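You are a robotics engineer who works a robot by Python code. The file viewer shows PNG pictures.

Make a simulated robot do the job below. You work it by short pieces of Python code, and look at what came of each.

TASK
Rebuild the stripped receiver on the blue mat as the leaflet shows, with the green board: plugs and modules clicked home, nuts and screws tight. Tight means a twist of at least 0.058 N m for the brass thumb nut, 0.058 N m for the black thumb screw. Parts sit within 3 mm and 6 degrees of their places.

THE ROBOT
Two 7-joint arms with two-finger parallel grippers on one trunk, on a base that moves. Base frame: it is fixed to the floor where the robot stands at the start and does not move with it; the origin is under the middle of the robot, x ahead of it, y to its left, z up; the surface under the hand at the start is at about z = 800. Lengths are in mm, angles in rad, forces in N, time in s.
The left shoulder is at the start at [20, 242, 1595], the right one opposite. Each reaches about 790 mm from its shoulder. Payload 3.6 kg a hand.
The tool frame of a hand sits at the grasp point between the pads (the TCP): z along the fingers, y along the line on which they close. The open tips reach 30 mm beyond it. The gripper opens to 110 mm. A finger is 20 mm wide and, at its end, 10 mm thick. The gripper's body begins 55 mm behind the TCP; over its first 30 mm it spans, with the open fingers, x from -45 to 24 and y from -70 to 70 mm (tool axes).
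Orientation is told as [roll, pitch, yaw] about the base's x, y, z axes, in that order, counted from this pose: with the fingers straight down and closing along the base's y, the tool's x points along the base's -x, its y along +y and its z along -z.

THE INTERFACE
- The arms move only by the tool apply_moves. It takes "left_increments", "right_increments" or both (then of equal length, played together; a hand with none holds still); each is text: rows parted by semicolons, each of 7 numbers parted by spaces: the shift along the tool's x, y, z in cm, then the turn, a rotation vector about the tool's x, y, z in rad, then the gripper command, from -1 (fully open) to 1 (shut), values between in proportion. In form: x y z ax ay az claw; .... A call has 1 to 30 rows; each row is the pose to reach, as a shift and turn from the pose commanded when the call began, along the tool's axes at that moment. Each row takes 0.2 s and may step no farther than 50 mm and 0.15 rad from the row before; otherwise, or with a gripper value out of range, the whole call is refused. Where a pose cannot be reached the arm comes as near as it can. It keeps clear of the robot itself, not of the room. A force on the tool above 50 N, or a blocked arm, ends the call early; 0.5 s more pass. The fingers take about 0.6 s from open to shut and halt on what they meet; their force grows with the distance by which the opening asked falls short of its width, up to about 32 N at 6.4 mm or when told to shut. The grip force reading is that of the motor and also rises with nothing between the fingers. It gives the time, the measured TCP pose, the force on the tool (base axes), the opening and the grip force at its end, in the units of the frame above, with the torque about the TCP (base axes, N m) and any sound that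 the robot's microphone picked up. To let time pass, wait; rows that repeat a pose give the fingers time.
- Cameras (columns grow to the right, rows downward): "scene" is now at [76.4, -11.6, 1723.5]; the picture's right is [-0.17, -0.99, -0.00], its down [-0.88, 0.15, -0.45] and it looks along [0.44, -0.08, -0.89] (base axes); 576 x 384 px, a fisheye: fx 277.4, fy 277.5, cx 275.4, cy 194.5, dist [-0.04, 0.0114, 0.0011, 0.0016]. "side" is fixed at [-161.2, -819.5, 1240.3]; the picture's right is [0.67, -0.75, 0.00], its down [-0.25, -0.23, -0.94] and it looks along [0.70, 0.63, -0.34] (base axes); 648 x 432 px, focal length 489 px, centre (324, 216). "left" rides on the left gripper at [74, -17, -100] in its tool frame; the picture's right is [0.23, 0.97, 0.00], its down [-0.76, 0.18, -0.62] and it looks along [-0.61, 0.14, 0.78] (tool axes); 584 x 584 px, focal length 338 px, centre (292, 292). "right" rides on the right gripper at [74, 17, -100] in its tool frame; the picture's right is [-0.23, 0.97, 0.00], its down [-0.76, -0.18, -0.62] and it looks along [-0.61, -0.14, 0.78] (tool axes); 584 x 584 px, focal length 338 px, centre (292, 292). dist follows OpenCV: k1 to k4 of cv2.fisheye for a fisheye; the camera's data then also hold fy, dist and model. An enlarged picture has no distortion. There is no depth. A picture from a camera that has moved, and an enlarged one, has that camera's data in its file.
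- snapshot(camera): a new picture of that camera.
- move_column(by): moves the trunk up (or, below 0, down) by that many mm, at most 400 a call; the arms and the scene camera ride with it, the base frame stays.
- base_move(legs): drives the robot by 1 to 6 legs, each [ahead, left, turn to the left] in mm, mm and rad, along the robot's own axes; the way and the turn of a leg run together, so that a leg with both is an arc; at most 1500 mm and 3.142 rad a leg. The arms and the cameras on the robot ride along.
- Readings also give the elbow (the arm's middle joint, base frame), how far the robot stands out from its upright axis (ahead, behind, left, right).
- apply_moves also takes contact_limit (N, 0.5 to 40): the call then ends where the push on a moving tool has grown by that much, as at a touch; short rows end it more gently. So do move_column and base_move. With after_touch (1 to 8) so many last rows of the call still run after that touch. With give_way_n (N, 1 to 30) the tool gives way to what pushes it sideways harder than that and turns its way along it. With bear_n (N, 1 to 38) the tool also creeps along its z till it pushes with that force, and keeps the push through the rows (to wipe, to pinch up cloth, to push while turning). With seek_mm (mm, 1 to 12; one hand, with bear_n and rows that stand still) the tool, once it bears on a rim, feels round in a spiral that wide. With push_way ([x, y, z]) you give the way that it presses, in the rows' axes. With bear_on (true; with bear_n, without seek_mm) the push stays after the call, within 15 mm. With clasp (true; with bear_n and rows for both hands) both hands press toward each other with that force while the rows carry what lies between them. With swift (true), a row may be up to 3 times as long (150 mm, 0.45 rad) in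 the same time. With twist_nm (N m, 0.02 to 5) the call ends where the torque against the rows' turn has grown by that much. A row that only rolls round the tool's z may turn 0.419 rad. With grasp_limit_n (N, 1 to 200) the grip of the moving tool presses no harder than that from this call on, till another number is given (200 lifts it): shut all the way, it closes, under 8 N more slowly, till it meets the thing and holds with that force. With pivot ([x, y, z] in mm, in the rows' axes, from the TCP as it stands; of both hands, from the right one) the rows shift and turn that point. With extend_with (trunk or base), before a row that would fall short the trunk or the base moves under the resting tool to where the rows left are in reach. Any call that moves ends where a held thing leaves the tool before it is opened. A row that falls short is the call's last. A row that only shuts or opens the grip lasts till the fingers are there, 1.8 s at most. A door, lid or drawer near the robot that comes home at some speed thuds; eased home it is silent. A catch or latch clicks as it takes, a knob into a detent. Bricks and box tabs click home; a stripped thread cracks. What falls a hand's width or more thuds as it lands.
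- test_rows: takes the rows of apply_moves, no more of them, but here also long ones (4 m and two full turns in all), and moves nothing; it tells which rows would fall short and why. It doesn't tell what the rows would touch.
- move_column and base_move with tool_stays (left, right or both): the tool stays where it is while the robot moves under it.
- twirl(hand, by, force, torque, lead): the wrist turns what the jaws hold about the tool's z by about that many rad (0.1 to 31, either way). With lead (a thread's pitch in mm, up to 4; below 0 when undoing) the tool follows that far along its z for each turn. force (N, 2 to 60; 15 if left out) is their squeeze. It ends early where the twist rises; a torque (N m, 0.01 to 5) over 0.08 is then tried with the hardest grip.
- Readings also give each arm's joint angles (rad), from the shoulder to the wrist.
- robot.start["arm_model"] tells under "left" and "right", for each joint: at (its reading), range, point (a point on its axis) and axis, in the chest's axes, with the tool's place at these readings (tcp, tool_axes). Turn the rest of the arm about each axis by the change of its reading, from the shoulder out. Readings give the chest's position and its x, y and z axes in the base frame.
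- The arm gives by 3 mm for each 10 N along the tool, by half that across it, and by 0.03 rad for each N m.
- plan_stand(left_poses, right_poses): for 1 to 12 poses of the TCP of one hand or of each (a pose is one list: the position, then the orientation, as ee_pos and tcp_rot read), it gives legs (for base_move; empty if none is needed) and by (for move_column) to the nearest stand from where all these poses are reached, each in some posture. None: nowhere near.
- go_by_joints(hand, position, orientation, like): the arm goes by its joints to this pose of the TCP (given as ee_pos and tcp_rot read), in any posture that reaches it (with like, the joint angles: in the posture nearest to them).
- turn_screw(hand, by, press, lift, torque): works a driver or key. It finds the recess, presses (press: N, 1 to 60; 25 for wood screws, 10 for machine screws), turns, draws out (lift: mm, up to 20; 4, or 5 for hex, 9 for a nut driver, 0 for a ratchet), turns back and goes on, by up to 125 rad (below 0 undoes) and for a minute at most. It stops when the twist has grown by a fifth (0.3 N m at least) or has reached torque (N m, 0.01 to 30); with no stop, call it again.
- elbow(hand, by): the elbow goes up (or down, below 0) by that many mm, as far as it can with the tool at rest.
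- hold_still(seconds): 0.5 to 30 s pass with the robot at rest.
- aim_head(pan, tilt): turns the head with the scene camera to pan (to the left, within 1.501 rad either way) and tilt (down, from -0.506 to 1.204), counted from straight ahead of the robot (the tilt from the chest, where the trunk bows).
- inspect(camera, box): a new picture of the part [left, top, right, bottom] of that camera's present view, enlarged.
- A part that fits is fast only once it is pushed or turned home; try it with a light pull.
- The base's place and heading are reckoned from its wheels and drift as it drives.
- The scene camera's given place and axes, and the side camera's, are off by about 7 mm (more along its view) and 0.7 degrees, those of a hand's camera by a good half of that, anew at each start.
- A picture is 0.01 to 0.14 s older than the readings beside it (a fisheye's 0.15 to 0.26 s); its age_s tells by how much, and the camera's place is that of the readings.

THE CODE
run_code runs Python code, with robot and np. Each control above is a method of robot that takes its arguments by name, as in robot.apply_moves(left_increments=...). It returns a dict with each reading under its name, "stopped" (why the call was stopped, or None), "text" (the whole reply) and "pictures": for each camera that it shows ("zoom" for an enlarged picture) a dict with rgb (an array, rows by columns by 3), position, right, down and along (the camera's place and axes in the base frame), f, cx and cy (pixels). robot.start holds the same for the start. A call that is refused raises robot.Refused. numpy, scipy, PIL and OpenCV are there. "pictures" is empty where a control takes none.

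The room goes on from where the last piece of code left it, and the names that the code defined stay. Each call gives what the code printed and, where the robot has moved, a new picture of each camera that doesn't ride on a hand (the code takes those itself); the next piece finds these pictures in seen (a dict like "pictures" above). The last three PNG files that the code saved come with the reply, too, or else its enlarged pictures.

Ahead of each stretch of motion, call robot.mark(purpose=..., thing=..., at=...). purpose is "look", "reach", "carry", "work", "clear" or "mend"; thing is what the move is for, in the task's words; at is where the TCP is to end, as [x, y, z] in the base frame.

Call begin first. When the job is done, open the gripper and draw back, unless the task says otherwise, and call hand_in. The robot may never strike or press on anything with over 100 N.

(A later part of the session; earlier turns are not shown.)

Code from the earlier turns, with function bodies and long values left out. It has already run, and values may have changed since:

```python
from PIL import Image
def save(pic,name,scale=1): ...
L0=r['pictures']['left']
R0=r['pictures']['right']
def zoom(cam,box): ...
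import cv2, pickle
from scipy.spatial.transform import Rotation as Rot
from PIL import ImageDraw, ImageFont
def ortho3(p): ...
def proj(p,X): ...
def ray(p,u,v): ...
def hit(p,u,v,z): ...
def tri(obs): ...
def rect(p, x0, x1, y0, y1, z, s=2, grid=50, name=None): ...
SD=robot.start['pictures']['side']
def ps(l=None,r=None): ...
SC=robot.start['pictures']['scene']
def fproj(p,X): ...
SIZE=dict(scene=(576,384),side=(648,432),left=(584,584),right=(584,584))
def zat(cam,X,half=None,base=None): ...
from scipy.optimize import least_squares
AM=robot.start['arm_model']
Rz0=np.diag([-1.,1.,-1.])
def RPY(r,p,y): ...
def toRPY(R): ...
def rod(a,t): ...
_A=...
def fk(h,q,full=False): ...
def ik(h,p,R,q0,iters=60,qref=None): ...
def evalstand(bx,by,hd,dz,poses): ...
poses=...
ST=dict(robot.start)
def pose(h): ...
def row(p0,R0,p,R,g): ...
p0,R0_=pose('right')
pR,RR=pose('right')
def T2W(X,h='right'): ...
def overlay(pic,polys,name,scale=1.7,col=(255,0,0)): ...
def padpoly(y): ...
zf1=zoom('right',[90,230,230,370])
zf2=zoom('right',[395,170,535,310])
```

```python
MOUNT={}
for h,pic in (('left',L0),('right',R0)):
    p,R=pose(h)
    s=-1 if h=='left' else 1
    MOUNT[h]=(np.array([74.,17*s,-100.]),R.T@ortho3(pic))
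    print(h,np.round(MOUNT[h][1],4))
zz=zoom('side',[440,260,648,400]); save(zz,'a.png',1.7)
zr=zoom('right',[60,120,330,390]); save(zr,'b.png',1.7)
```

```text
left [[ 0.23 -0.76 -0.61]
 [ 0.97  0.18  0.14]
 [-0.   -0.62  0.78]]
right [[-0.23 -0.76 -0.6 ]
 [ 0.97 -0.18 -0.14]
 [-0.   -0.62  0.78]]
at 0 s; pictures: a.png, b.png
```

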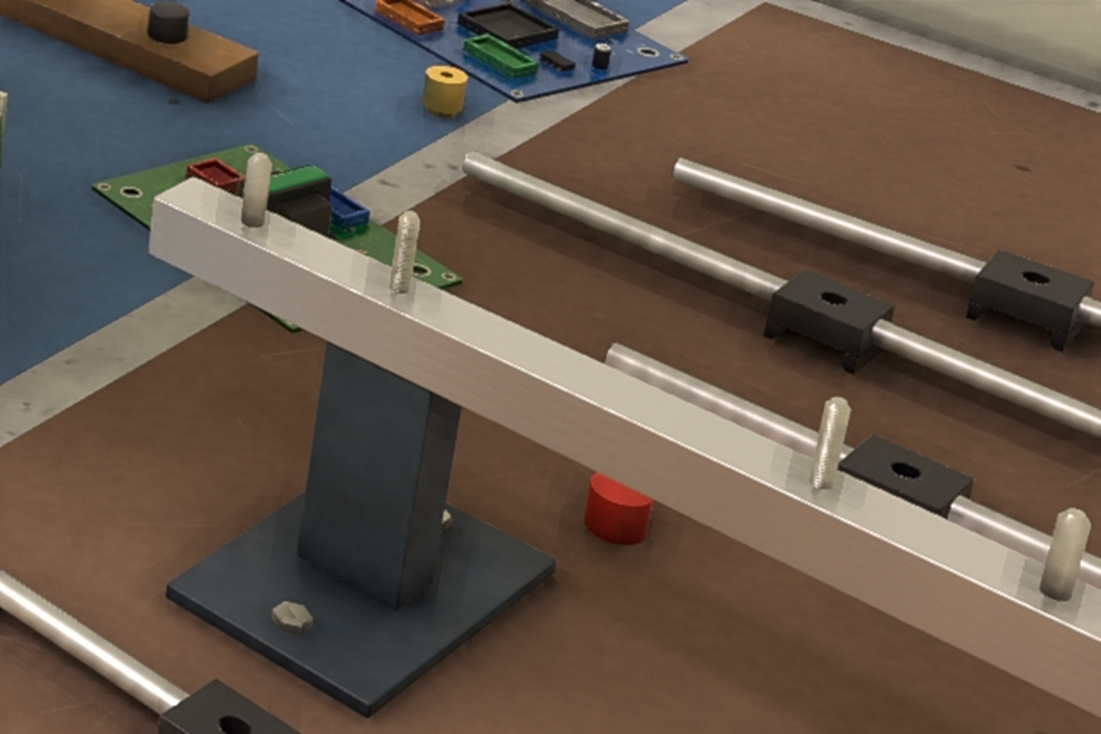

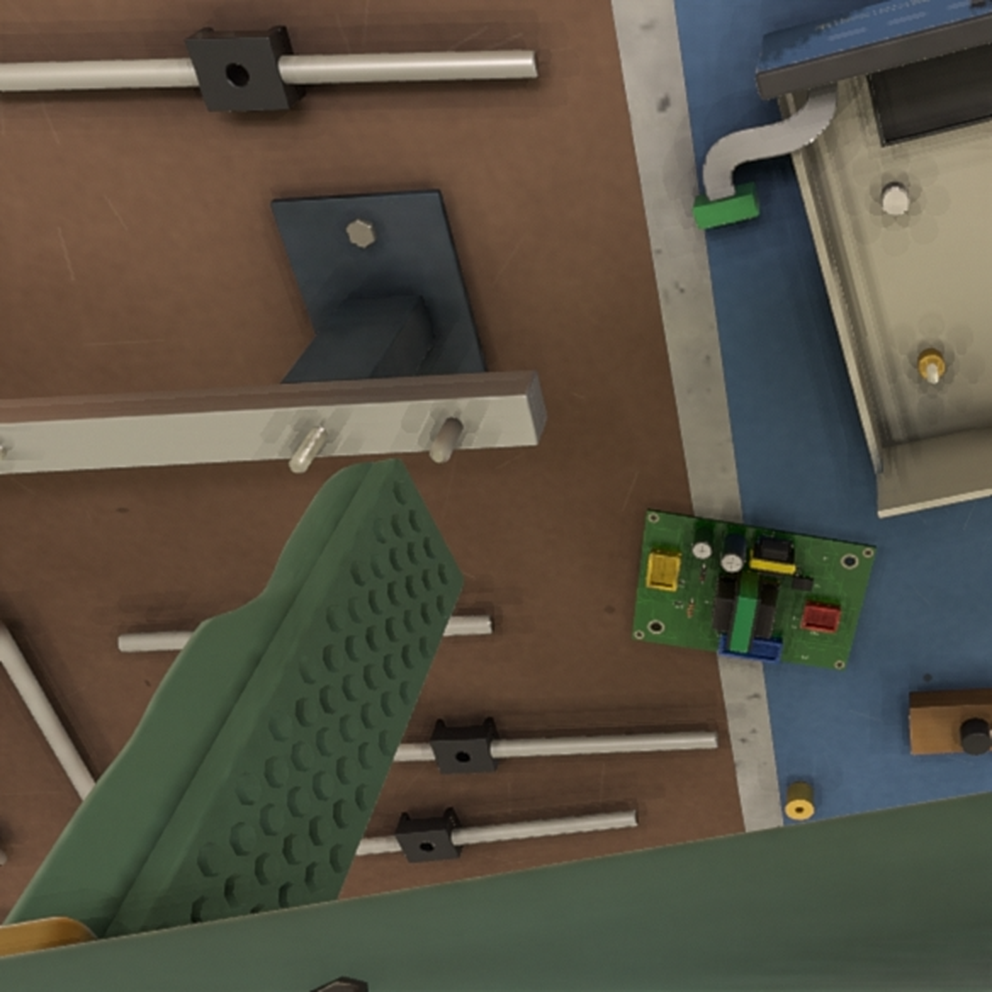

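```python
np.set_printoptions(precision=3,suppress=True,linewidth=160)
k=1.7
print('beam',tri([(zz,153/k,198/k),(zr,527/k,393/k)]),tri([(zz,192/k,178/k),(zr,537/k,443/k)]),'pin',tri([(zz,259/k,156/k),(zr,441/k,455/k)]))
PTS=dict(nutA=[622,-388,816],nutB=[710,-555,816],nutC=[930,-190,816],nutD=[558,168,816],P1=[484,-243,810],P3=[490,-358,810],P4=[427,-448,810],P2=[432,-322,810],tabL=[530,-287,845],tabR=[530,-408,845],gh1=[573,-500,802],gh2=[588,-592,802],bh1=[782,-488,802],bh2=[798,-597,802],cvL=[600,8,848],cvR=[578,-87,848])
BASE=dict(scene=SC,side=SD,left=L0,right=R0)
def crop(pic,X,n=50,s=3):
    uv=proj(pic,X); c=np.round(uv).astype(int)
    im=np.asarray(pic['rgb']).astype(np.uint8); im=cv2.copyMakeBorder(im,400,400,400,400,cv2.BORDER_CONSTANT)
    x0,y0=c[0]-n,c[1]-n
    sub=im[y0+400:y0+400+2*n,x0+400:x0+400+2*n]
    if sub.shape[:2]!=(2*n,2*n): sub=np.zeros((2*n,2*n,3),np.uint8)
    return cv2.resize(sub,None,fx=s,fy=s,interpolation=cv2.INTER_CUBIC),(x0,y0)
def montage(items,name,n=50,s=2,cols=5):
    # items: (label,pic,X); returns converter from montage px to pic px
    W=2*n*s; rows=(len(items)+cols-1)//cols; I=Image.new('RGB',(W*cols,W*rows)); d=ImageDraw.Draw(I); org=[]
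    for i,(lab,pic,X) in enumerate(items):
        c,o=crop(pic,X,n,s); I.paste(Image.fromarray(c),(W*(i%cols),W*(i//cols))); org.append(o)
        d.text((W*(i%cols)+3,W*(i//cols)+3),lab,fill=(255,255,0))
        uv=(proj(pic,X)-o)*s+[W*(i%cols),W*(i//cols)]; d.ellipse([uv[0]-1.2,uv[1]-1.2,uv[0]+1.2,uv[1]+1.2],fill=(255,0,0))
    I.save(name)
    def conv(u,v):
        i=int(v//W)*cols+int(u//W); return items[i][0],items[i][1],org[i][0]+(u%W)/s,org[i][1]+(v%W)/s
    return conv
CV={}
for cam,names,fn in [('scene',['nutA','nutB','nutC','P1','P2','P3','P4','tabL','tabR','gh1','gh2','bh1','bh2'],'a.png'),('side',['nutA','nutB','nutC','P1','P2','P3','P4','tabL','tabR','gh1','gh2','bh1','bh2','cvL','cvR'],'b.png')]:
    CV[cam]=montage([(n,zat(cam,PTS[n],base=BASE[cam]),PTS[n]) for n in names],fn,n=65,s=2,cols=4)
items=[(n,zat('right',PTS[n],base=R0),PTS[n]) for n in ['nutA','nutB','P1','P2','P3','P4','tabR','gh1','gh2']]+[(n,zat('left',PTS[n],base=L0),PTS[n]) for n in ['nutA','nutD','P1','P2','P3','tabL','cvR']]
CV['hand']=montage(items,'c.png',n=65,s=2,cols=4)
```

```text
beam (array([ 424.281, -566.933,  898.672]), [0.12952265421501916, 0.12952265421503412]) (array([ 440.637, -570.223,  899.191]), [0.19874127264462454, 0.1987412726447878]) pin (array([ 429.169, -591.697,  918.062]), [0.2693661435888822, 0.269366143589164])
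at 0 s; pictures: a.png, b.png, c.png
```

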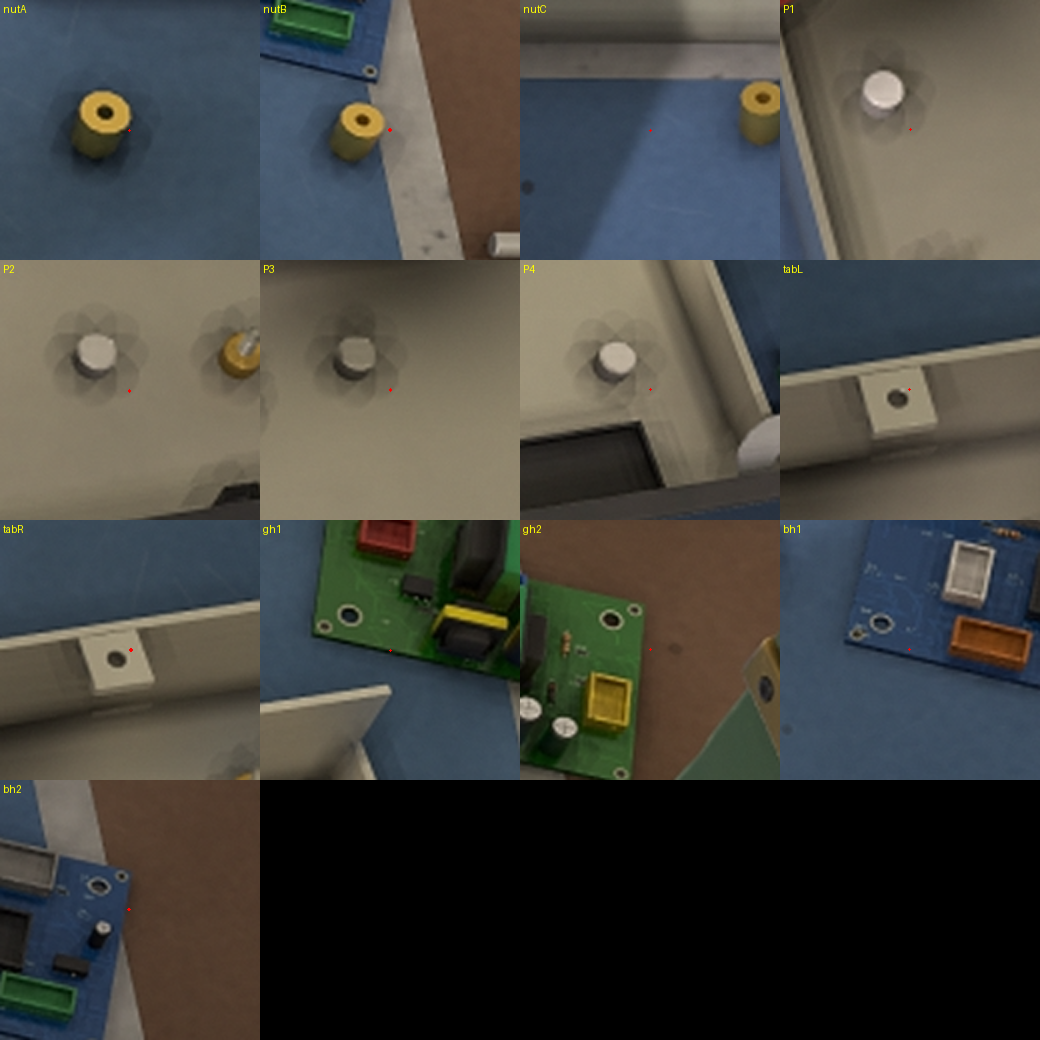

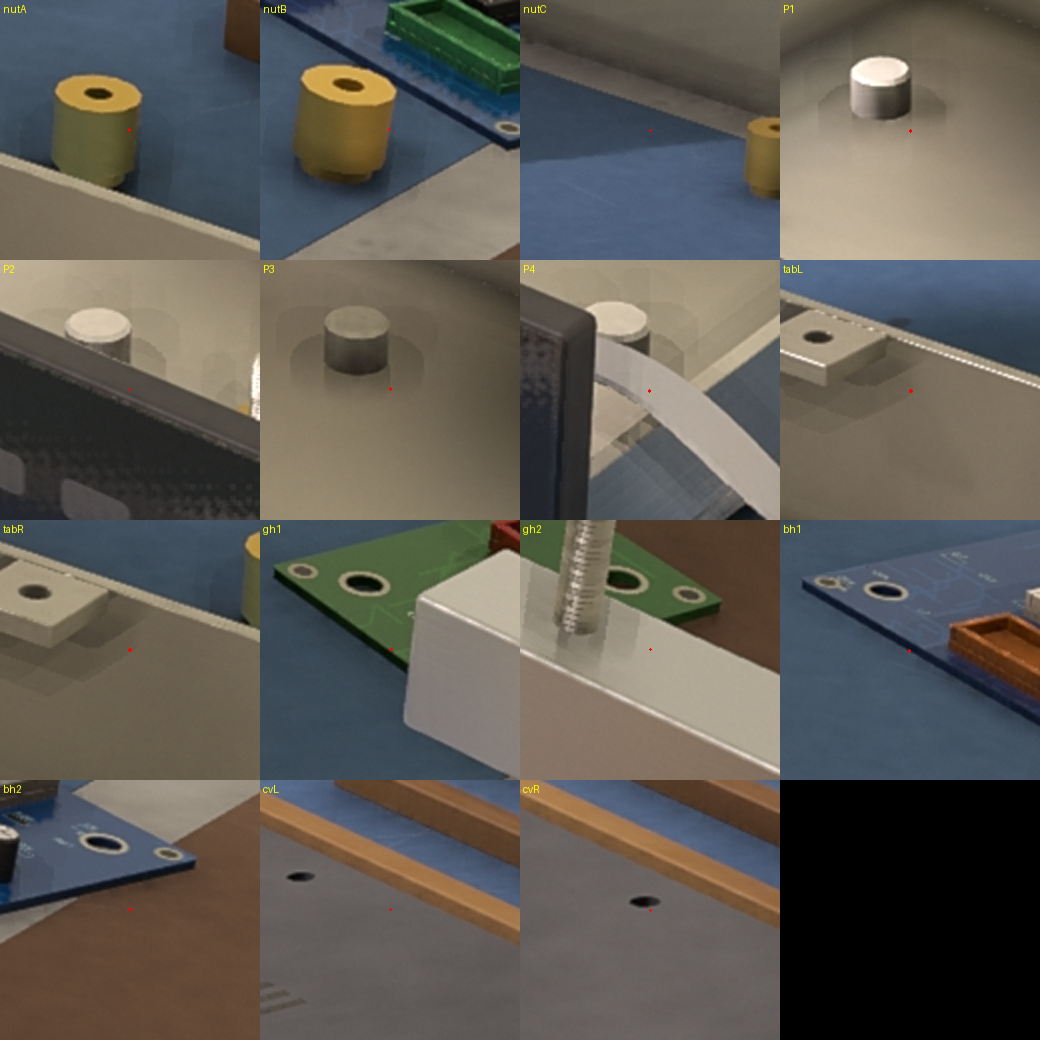

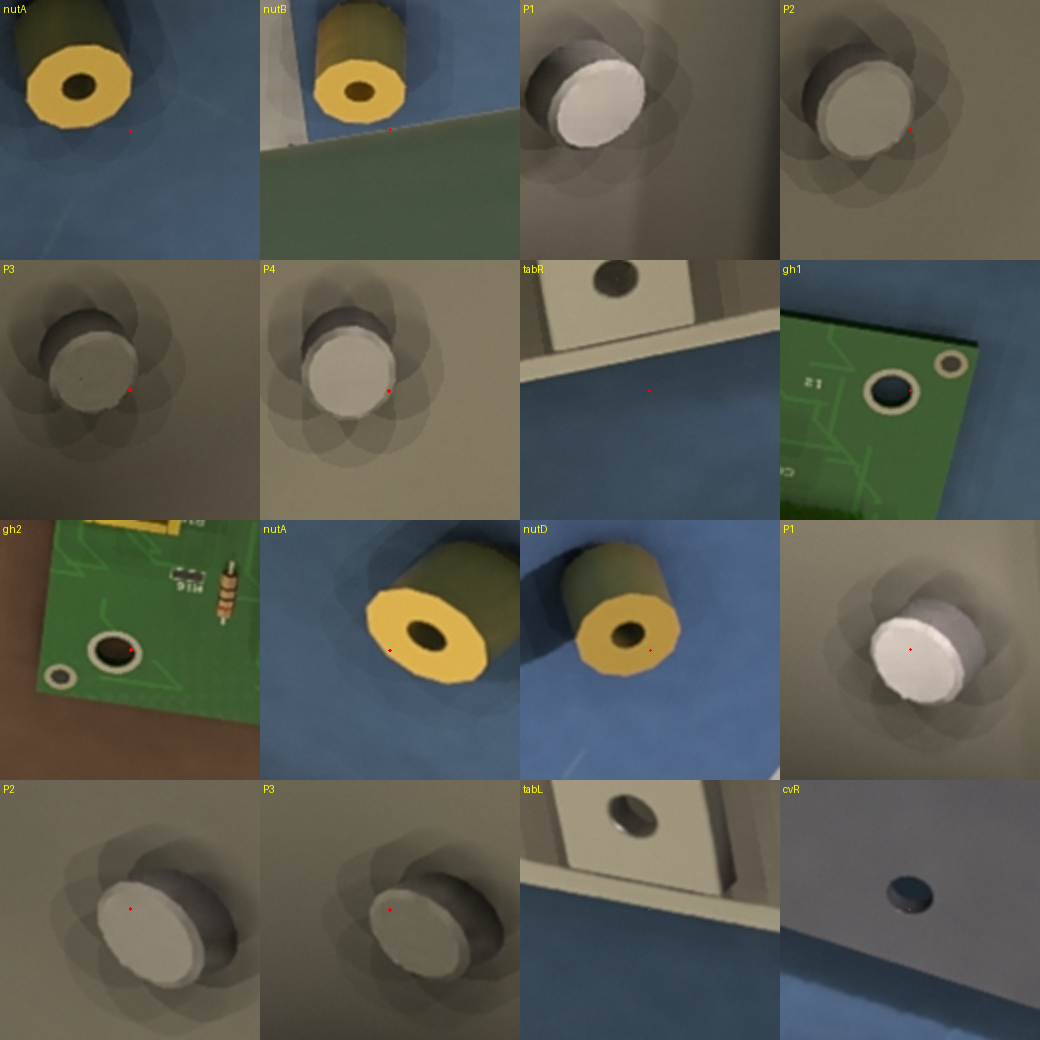

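```python
OBS=[]
def addobs(cam,conv,lst,sig=1.0):
    for u,v in lst:
        n,pic,x,y=conv(u,v); OBS.append((n,cam,{k:pic[k] for k in pic if k!='rgb'},x,y,sig))
addobs('scene',CV['scene'],[(105,112.5),(362.5,121),(763,98),(883,90),(96.5,353),(356.5,353.5),(616.5,359),(897.5,398.5),(117,659.5),(349,615),(611.5,619.5),(881,623),(98.5,886)])
addobs('side',CV['side'],[(98,93.5),(348.5,85),(772,128),(881,70),(98,323),(356.5,321),(612,317),(818,337),(35,591.5),(364,583),(621,580),(886,591),(104,843),(300.5,877),(645,902)])
addobs('right',CV['hand'],[(79,86.5),(359.5,91.5),(600,103),(866,109),(94,372),(348.5,373),(616,278),(891.5,391),(114.5,652)])
addobs('left',CV['hand'],[(426.5,635),(628,634.5),(916,661),(148,934),(418,934),(632.5,816),(910,895)])
FOBS=[] # camera-frame observations of tool points: (hand, toolpoint, f,cx,cy,u,v,sig)
for pic,X,u,v in [(zf1,[10,-55,30],555,103),(zf1,[-10,-55,30],684,340),(zf2,[10,55,30],172,139),(zf2,[-10,55,30],172,438)]:
    FOBS.append(('right',np.array(X,float),pic['f'],pic['cx'],pic['cy'],u/1.7,v/1.7,5.))
CAL={c:np.zeros(6) for c in SIZE}
def corr(pic,cam,cal=None):
    d=(CAL[cam] if cal is None else cal); M=ortho3(pic); q=dict(pic)
    q['position']=np.asarray(pic['position'])+M@d[:3]; M2=M@Rot.from_rotvec(d[3:]).as_matrix()
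    q['right'],q['down'],q['along']=M2.T; return q
def bundle(prior_pts={},verbose=True):
    names=sorted({o[0] for o in OBS}); cams=list(CAL)
    X0=np.r_[np.concatenate([CAL[c] for c in cams]),np.concatenate([PTS[n] for n in names]).astype(float)]
    Ms=[ortho3(o[2]) for o in OBS]
    def res(x):
        cal={c:x[6*i:6*i+6] for i,c in enumerate(cams)}; RM={c:Rot.from_rotvec(cal[c][3:]).as_matrix() for c in cams}
        P={n:x[24+3*i:27+3*i] for i,n in enumerate(names)}; r=[]
        for (n,c,pic,u,v,s),M in zip(OBS,Ms):
            cc=((P[n]-pic['position'])@M-cal[c][:3])@RM[c]
            r+= [(pic['cx']+pic['f']*cc[0]/cc[2]-u)/s,(pic['cy']+pic['f']*cc[1]/cc[2]-v)/s]
        for h,X,f,cx,cy,u,v,s in FOBS:
            cc=((X-MOUNT[h][0])@MOUNT[h][1]-cal[h][:3])@RM[h]
            r+=[(cx+f*cc[0]/cc[2]-u)/s,(cy+f*cc[1]/cc[2]-v)/s]
        for c in cams:
            sp,sr=(2.5,.004) if c in('left','right') else (6,.008)
            r+=list(cal[c][:3]/sp)+list(cal[c][3:]/sr)
        for n in names:
            r+=list((P[n]-np.array(PTS[n]))/200)
            if n in prior_pts: r.append((P[n][2]-prior_pts[n][0])/prior_pts[n][1])
        return np.array(r)
    s=least_squares(res,X0,x_scale='jac',loss='soft_l1',f_scale=2); x=s.x
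    for i,c in enumerate(cams): CAL[c]=x[6*i:6*i+6]; print(c,CAL[c][:3],np.degrees(CAL[c][3:]))
    for i,n in enumerate(names):
        PTS[n]=x[24+3*i:27+3*i]
        if verbose: print(n,PTS[n].round(2),[(o[1][0:2],round(float(np.hypot(*s.fun[2*j:2*j+2])),1)) for j,o in enumerate(OBS) if o[0]==n])
    print('fingers',s.fun[2*len(OBS):2*len(OBS)+2*len(FOBS)].round(1))
bundle({'nutD':(816,1),'cvL':(848,3)})
```

```text
scene [ 1.522  7.005 -3.173] [-0.175  0.492 -0.437]
side [ 5.707  0.476 -2.477] [-0.491  0.098  0.276]
left [-0.916 -1.154 -2.021] [ 0.04  -0.395 -0.031]
right [-0.401  2.722 -1.078] [-0.038  0.195  0.216]
P1 [ 482.53 -246.92  812.83] [('sc', 0.3), ('si', 0.3), ('ri', 0.1), ('le', 0.0)]
P2 [ 431.28 -325.1   812.87] [('sc', 0.5), ('si', 0.2), ('ri', 0.1), ('le', 0.1)]
P3 [ 489.43 -360.56  812.57] [('sc', 0.5), ('si', 0.1), ('ri', 0.1), ('le', 0.2)]
P4 [ 426.13 -450.58  812.99] [('sc', 0.3), ('si', 0.2), ('ri', 0.2)]
bh1 [ 784.96 -491.38  800.88] [('sc', 0.4), ('si', 0.2)]
bh2 [ 802.37 -600.23  800.78] [('sc', 0.5), ('si', 0.2)]
cvL [585.87   8.23 847.99] [('si', 0.0)]
cvR [580.91 -92.88 839.95] [('si', 0.2), ('le', 0.1)]
gh1 [ 577.26 -501.99  800.95] [('sc', 0.8), ('si', 0.1), ('ri', 0.3)]
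gh2 [ 592.38 -594.53  800.77] [('sc', 0.7), ('si', 0.4), ('ri', 0.1)]
nutA [ 619.83 -392.31  813.6 ] [('sc', 0.4), ('si', 0.3), ('ri', 0.2), ('le', 0.3)]
nutB [ 707.93 -558.07  813.68] [('sc', 0.5), ('si', 0.1), ('ri', 0.3)]
nutC [ 924.93 -233.42  814.4 ] [('sc', 0.2), ('si', 0.1)]
nutD [555.23 158.87 816.  ] [('le', 0.0)]
tabL [ 514.02 -289.69  850.89] [('sc', 0.2), ('si', 0.3), ('le', 0.2)]
tabR [ 514.92 -409.24  850.78] [('sc', 0.9), ('si', 0.4), ('ri', 0.6)]
fingers [-0.3 -0.3  0.1  1.1 -0.1 -0.6  0.   0.1]
at 0 s; pictures: none, as the robot has not moved
```

```python
from scipy.spatial.transform import Slerp
GR=dict(left=-1.,right=-1.); CAMP={}
def G(w): return float(np.clip(1-2*w/110.,-1,1))
def upd(r,show=True):
    for k,v in r.items():
        if k not in('pictures',): ST[k]=v
    CAMP.clear()
    if show:
        s='t %.1f stop=%s'%(r['time_s'],r['stopped'])
        for h in ('left','right'):
            if h+'_ee_pos' in r and (h=='right' or SHOWL): s+='\n %s p%s r%s F%s T%s w%.1f g%.1f q%s'%(h[0],r[h+'_ee_pos'],r[h+'_tcp_rot'],r[h+'_ft_force'],r[h+'_torque'],r[h+'_gripper_width'],r[h+'_grip_force'],np.round(r[h+'_joint angles'],2))
        known=('time_s','left_','right_','trunk travel','robot x','stands out','chest','head pan')
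        ex=[l for l in r['text'].split('\n') if not l.startswith(known)]
        print(s); 
        if ex: print(' | '.join(ex))
    return r
SHOWL=True
def snap(cam):
    p=robot.snapshot(camera=cam)['pictures'][cam]; 
    if cam in('left','right'): CAMP[cam]=p
    return p
def tpose(h):
    p=CAMP.get(h) or snap(h); R=ortho3(p)@MOUNT[h][1].T
    return np.asarray(p['position'])-R@MOUNT[h][0],R
def traj(p0,R0,g0,wps,vmax=42,amax=16,rnd=40,wmax=0.125,minrows=2):
    # wps: list of (p,R,g); None keeps the former
    P=[np.array(p0,float)];Rs=[R0];Gs=[g0]
    for p,R,g in wps:
        P.append(P[-1] if p is None else np.array(p,float));Rs.append(Rs[-1] if R is None else R);Gs.append(Gs[-1] if g is None else g)
    rv=[Rot.from_matrix(R0.T@R).as_rotvec() for R in Rs]
    K=vmax/wmax
    V=np.array([np.r_[p,K*r,g*15] for p,r,g in zip(P,rv,Gs)])
    def nrm(d): return np.maximum.reduce([np.linalg.norm(d[...,:3],axis=-1),np.linalg.norm(d[...,3:6],axis=-1),np.abs(d[...,6])])
    D=[V[0]]
    for i in range(1,len(V)-1):
        a,b=V[i-1]-V[i],V[i+1]-V[i]; la,lb=max(nrm(a),1e-6),max(nrm(b),1e-6)
        r=min(rnd,la*(.5 if i>1 else .7),lb*(.5 if i<len(V)-2 else .7)); A,B=V[i]+a*r/la,V[i]+b*r/lb
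        for t in np.linspace(0,1,12): D.append((1-t)**2*A+2*t*(1-t)*V[i]+t*t*B)
    D.append(V[-1]); D=np.array(D); S=np.r_[0,np.cumsum(nrm(np.diff(D,axis=0)))]; Ltot=S[-1]
    n=minrows
    while True:
        k=np.arange(n); v=np.minimum(vmax,amax*np.minimum(k+.6,n-k-.4))
        if v.sum()>=Ltot: break
        n+=1
    def make(n):
        k=np.arange(n); v=np.minimum(vmax,amax*np.minimum(k+.6,n-k-.4)); s=np.cumsum(v)/v.sum()*Ltot
        X=np.array([np.interp(s,S,D[:,j]) for j in range(7)]).T
        return [(x[:3],R0@Rot.from_rotvec(x[3:6]/K).as_matrix(),float(np.clip(x[6]/15,-1,1))) for x in X]
    return n,make
def rows_of(p0,R0,T): return '; '.join(row(p0,R0,p,R,g) for p,R,g in T)
def go(right=None,left=None,test=False,hold=0,vmax=42,amax=16,rnd=40,wmax=.125,minrows=2,start=None,show=True,**kw):
    plans={}
    for h,w in(('left',left),('right',right)):
        if w: 
            p0,R0=(start or {}).get(h) or tpose(h); plans[h]=(p0,R0)+traj(p0,R0,GR[h],w,vmax,amax,rnd,wmax,minrows)
    n=max(v[2] for v in plans.values()); args={};last={}
    for h,(p0,R0,_,mk) in plans.items():
        T=mk(n); T+= [T[-1]]*hold; args[h+'_increments']=rows_of(p0,R0,T); last[h]=T[-1]
    if test:
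        print(n,'rows:',robot.test_rows(**args)['text']); return
    r=robot.apply_moves(**args,**kw)
    for h in last: GR[h]=last[h][2]
    upd(r,show)
    if show:
        for h in last:
            p,R=tpose(h); print(' ',h[0],'cam-pose',p.round(2),toRPY(R).round(4),'err',(p-last[h][0]).round(2))
    return r
def drive_leg(x,y,hd):
    bx,by,bh=ST['robot x, y, heading']; d=rod([0,0,1],-bh)[:2,:2]@np.array([x-bx,y-by]); th=hd-bh
    if abs(th)>1e-4:
        V=np.array([[np.sin(th),-(1-np.cos(th))],[1-np.cos(th),np.sin(th)]])/th; d=np.linalg.solve(V,d)
    return [float(d[0]),float(d[1]),float(th)]
Wst=(170,-140,.35)
rel=rod([0,0,1],-.35)@np.array([575-170,-544+140,0])+[2.9,2.9,1200]
print(rel,drive_leg(*Wst))
mv=dict(right=[(rel,RPY(0,0,-.426-.35),G(70))],left=[([300,150,1170],RPY(0,0,.2),None),([200,330,1180],RPY(0,0,.4),None)])
go(**mv,test=True)
```

```text
[ 244.815 -515.48  1200.   ] [140.29374223717116, -170.7459291870784, 0.349]
12 rows: every row is in reach
at 0 s; pictures: scene, side
```

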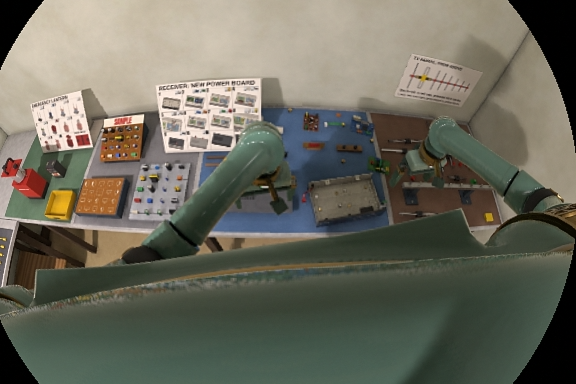

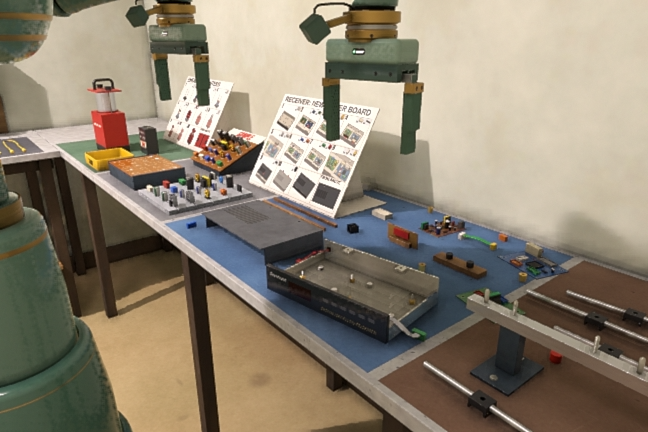

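```python
LIB={}
LIB['L0_cover']=zoom('left',[160,130,420,390]); LIB['L0_fuse']=zat('left',[455,160,805],base=L0); LIB['L0_sink']=zat('left',[690,-158,810],base=L0)
LIB['R0_chA']=zoom('right',[250,60,400,210]); LIB['R0_chB']=zoom('right',[380,50,530,200]); LIB['R0_gplug']=zat('right',[412,-512,815],base=R0); LIB['R0_rplug']=zat('right',[472,-195,815],base=R0)
LIB['R0_green']=zat('right',[585,-548,805],base=R0)
robot.mark(purpose='reach',thing='green board',at=[585,-548,842])
r=go(**mv)
```

```text
t 2.9 stop=None
 l p[201.2, 331.2, 1178.4] r[-0.004, 0.0, 0.4] F[1.0, 0.0, -1.0] T[0.03, 0.0, -0.01] w109.9 g0.1 q[-0.49  0.69 -0.01  2.29  1.27 -2.03  1.52]
 r p[245.1, -515.3, 1198.6] r[-0.001, -0.001, -0.776] F[0.1, 0.0, 0.7] T[-0.02, 0.02, 0.03] w69.9 g0.1 q[-0.07  1.63 -0.71  1.84  1.63 -0.94  1.36]
left joints allow a turn about the tool's z of: [4.712, -1.92] | right joints allow a turn about the tool's z of: [1.571, -4.363]
  l cam-pose [ 201.65  329.76 1179.74] [-0.003 -0.003  0.401] err [ 1.65 -0.24 -0.26]
  r cam-pose [ 247.27 -514.45 1197.9 ] [ 0.001 -0.003 -0.774] err [ 2.45  1.03 -2.1 ]
at 3 s; pictures: scene, side, 134_zoom.png, 135_zoom.png, 136_zoom.png
```

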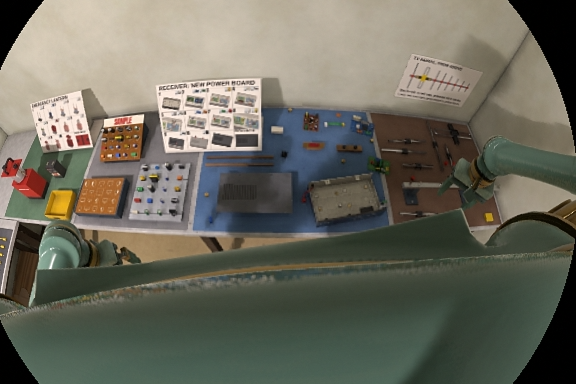

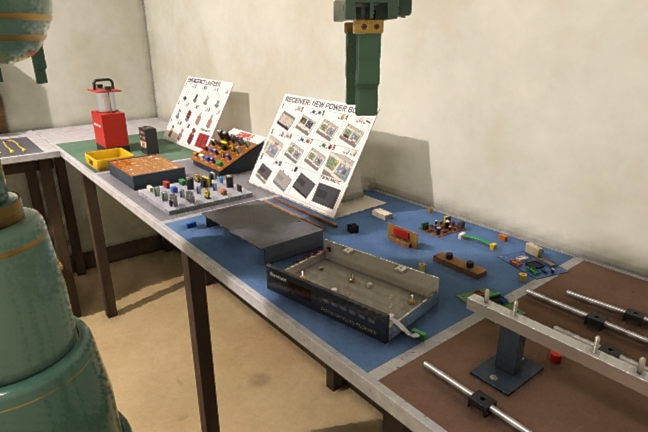

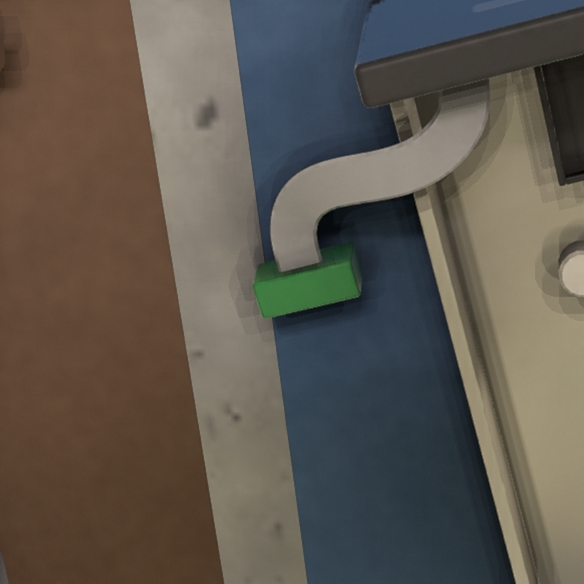

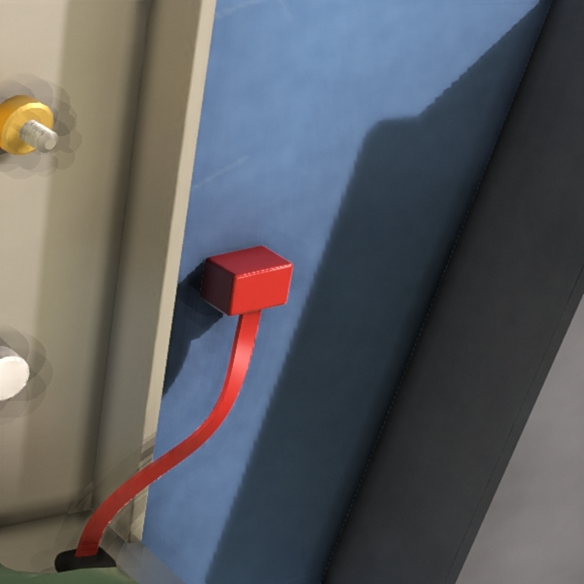

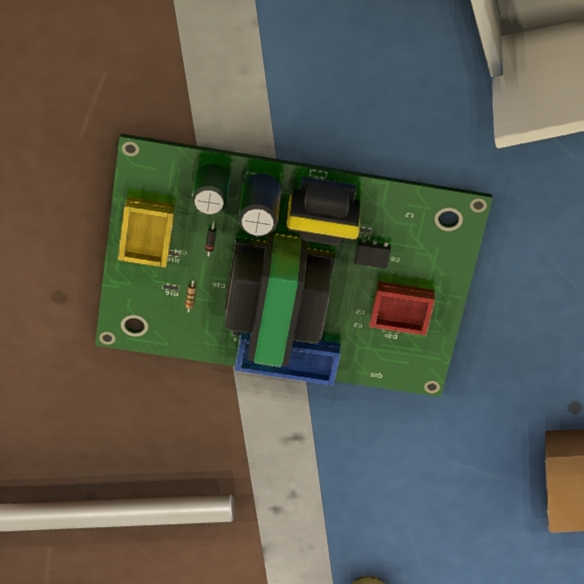

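```python
LOG=[]
def logpose(h):
    p=CAMP.get(h) or snap(h); LOG.append((h,np.array(ST[h+'_ee_pos']),RPY(*ST[h+'_tcp_rot']),np.array(p['position']),ortho3(p),np.array(ST[h+'_joint angles'])))
for h,pic in(('left',L0),('right',R0)):
    LOG.append((h,np.array(robot.start[h+'_ee_pos']),RPY(*robot.start[h+'_tcp_rot']),np.array(pic['position']),ortho3(pic),np.array(robot.start[h+'_joint angles'])))
logpose('left');logpose('right')
def czat(cam,X,half=None,base=None):
    if base is None: base=CAMP.get(cam) or snap(cam)
    z=zat(cam,X,half,corr(base,cam)); q=corr(z,cam); q['raw']={k:z[k] for k in z if k!='rgb'}; return q
def addc(cam,conv,lst,sig=1.0):
    for u,v in lst:
        n,pic,x,y=conv(u,v); OBS.append((n,cam,pic['raw'],x,y,sig))
R1=snap('right'); save(R1,'a.png',1.5)
names=['P1','P2','P3','P4','tabL','tabR','gh1','gh2','nutA']
CV['r1']=montage([(n,czat('right',PTS[n]),PTS[n]) for n in names],'b.png',n=65,s=2,cols=4)
SC1=snap('scene')
LIB['S_left']=czat('scene',[640,0,800],half=60,base=SC1)
LIB['S_mid']=czat('scene',[780,-200,800],half=48,base=SC1)
LIB['S_right']=czat('scene',[780,-450,800],half=48,base=SC1)
rect(LIB['S_left'],400,900,-300,250,799,2,name='c.png')
```

```text
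at 3 s; pictures: a.png, b.png, c.png
```

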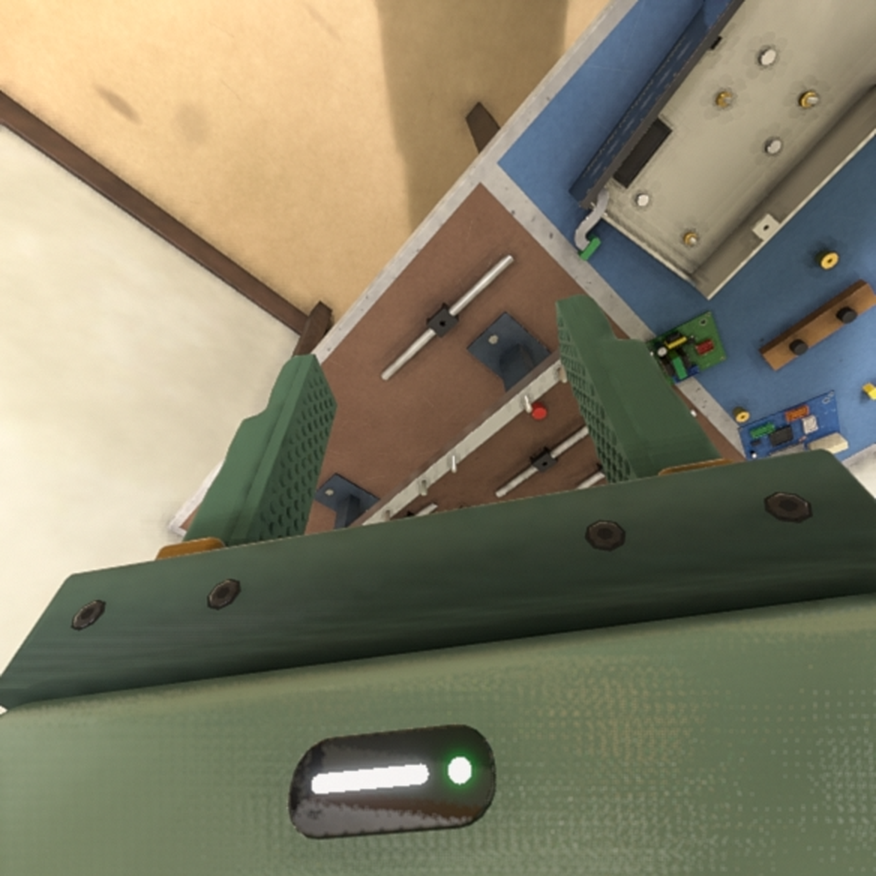

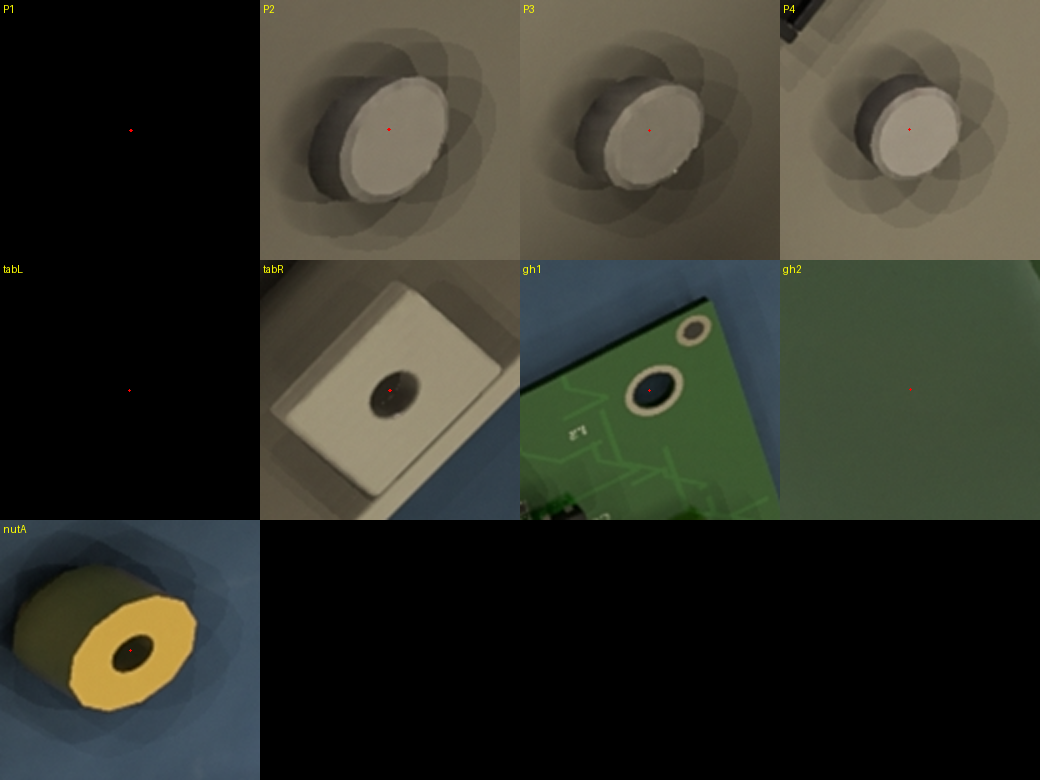

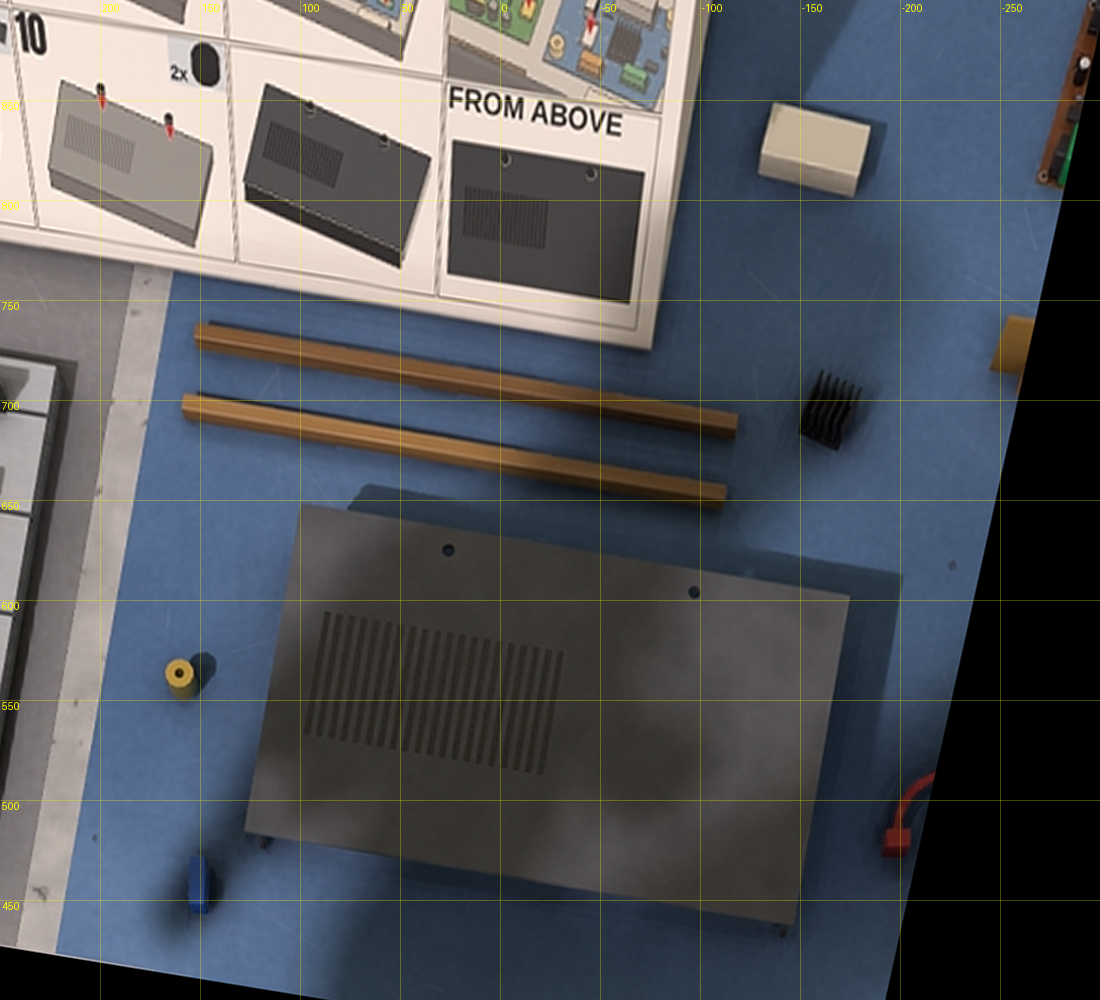

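```python
addc('right',CV['r1'],[(394,139.5),(654,136.5),(916,133),(394.5,394),(654,390.5),(133,653.5)])
PARTS=dict(blueb=[800,-545,805],block=[850,-520,812],orange=[872,-445,805],white=[822,-375,805],yellow=[812,-452,805],disp=[712,-292,812],beige=[818,-157,805],sink=[688,-162,805],screws=[685,-440,820],rplug=[470,-197,810],gplug=[412,-510,810],fuse=[455,150,805],tuner=[990,30,810],nutD=[555,160,810],nutC=[925,-233,810],cvFL=[470,122,830],cvFR=[425,-140,830],cvBL=[625,95,830],cvBR=[580,-165,830],chFL=[365,-222,830],chFR=[367,-480,830],chBL=[520,-222,830],chBR=[522,-480,830],chM=[440,-350,815])
for n,X in PARTS.items():
    LIB['sc_'+n]=czat('scene',X,base=SC1); LIB['sd_'+n]=czat('side',X,base=SD)
items=[]
for n in ['nutD','cvL','cvR']: items.append((n,czat('scene',PTS[n],base=SC1),PTS[n]))
items+=[('nutB',czat('right',PTS['nutB']),PTS['nutB']),('bh1',czat('right',PTS['bh1']),PTS['bh1'])]
items+=[('cvL',corr(zat('left',[600,25,840],base=L0),'left'),[600,25,840])] if False else []
CV['x']=montage(items,'a.png',n=90,s=2,cols=3)
montage([(n,LIB['sc_'+n],PARTS[n]) for n in ['block','orange','white','yellow','beige','sink','rplug','gplug','fuse']],'b.png',n=60,s=3,cols=3)
montage([(n,LIB['sd_'+n],PARTS[n]) for n in ['block','orange','white','yellow','beige','sink','rplug','gplug','fuse']],'c.png',n=90,s=2,cols=3)
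```

```text
at 3 s; pictures: a.png, b.png, c.png
```

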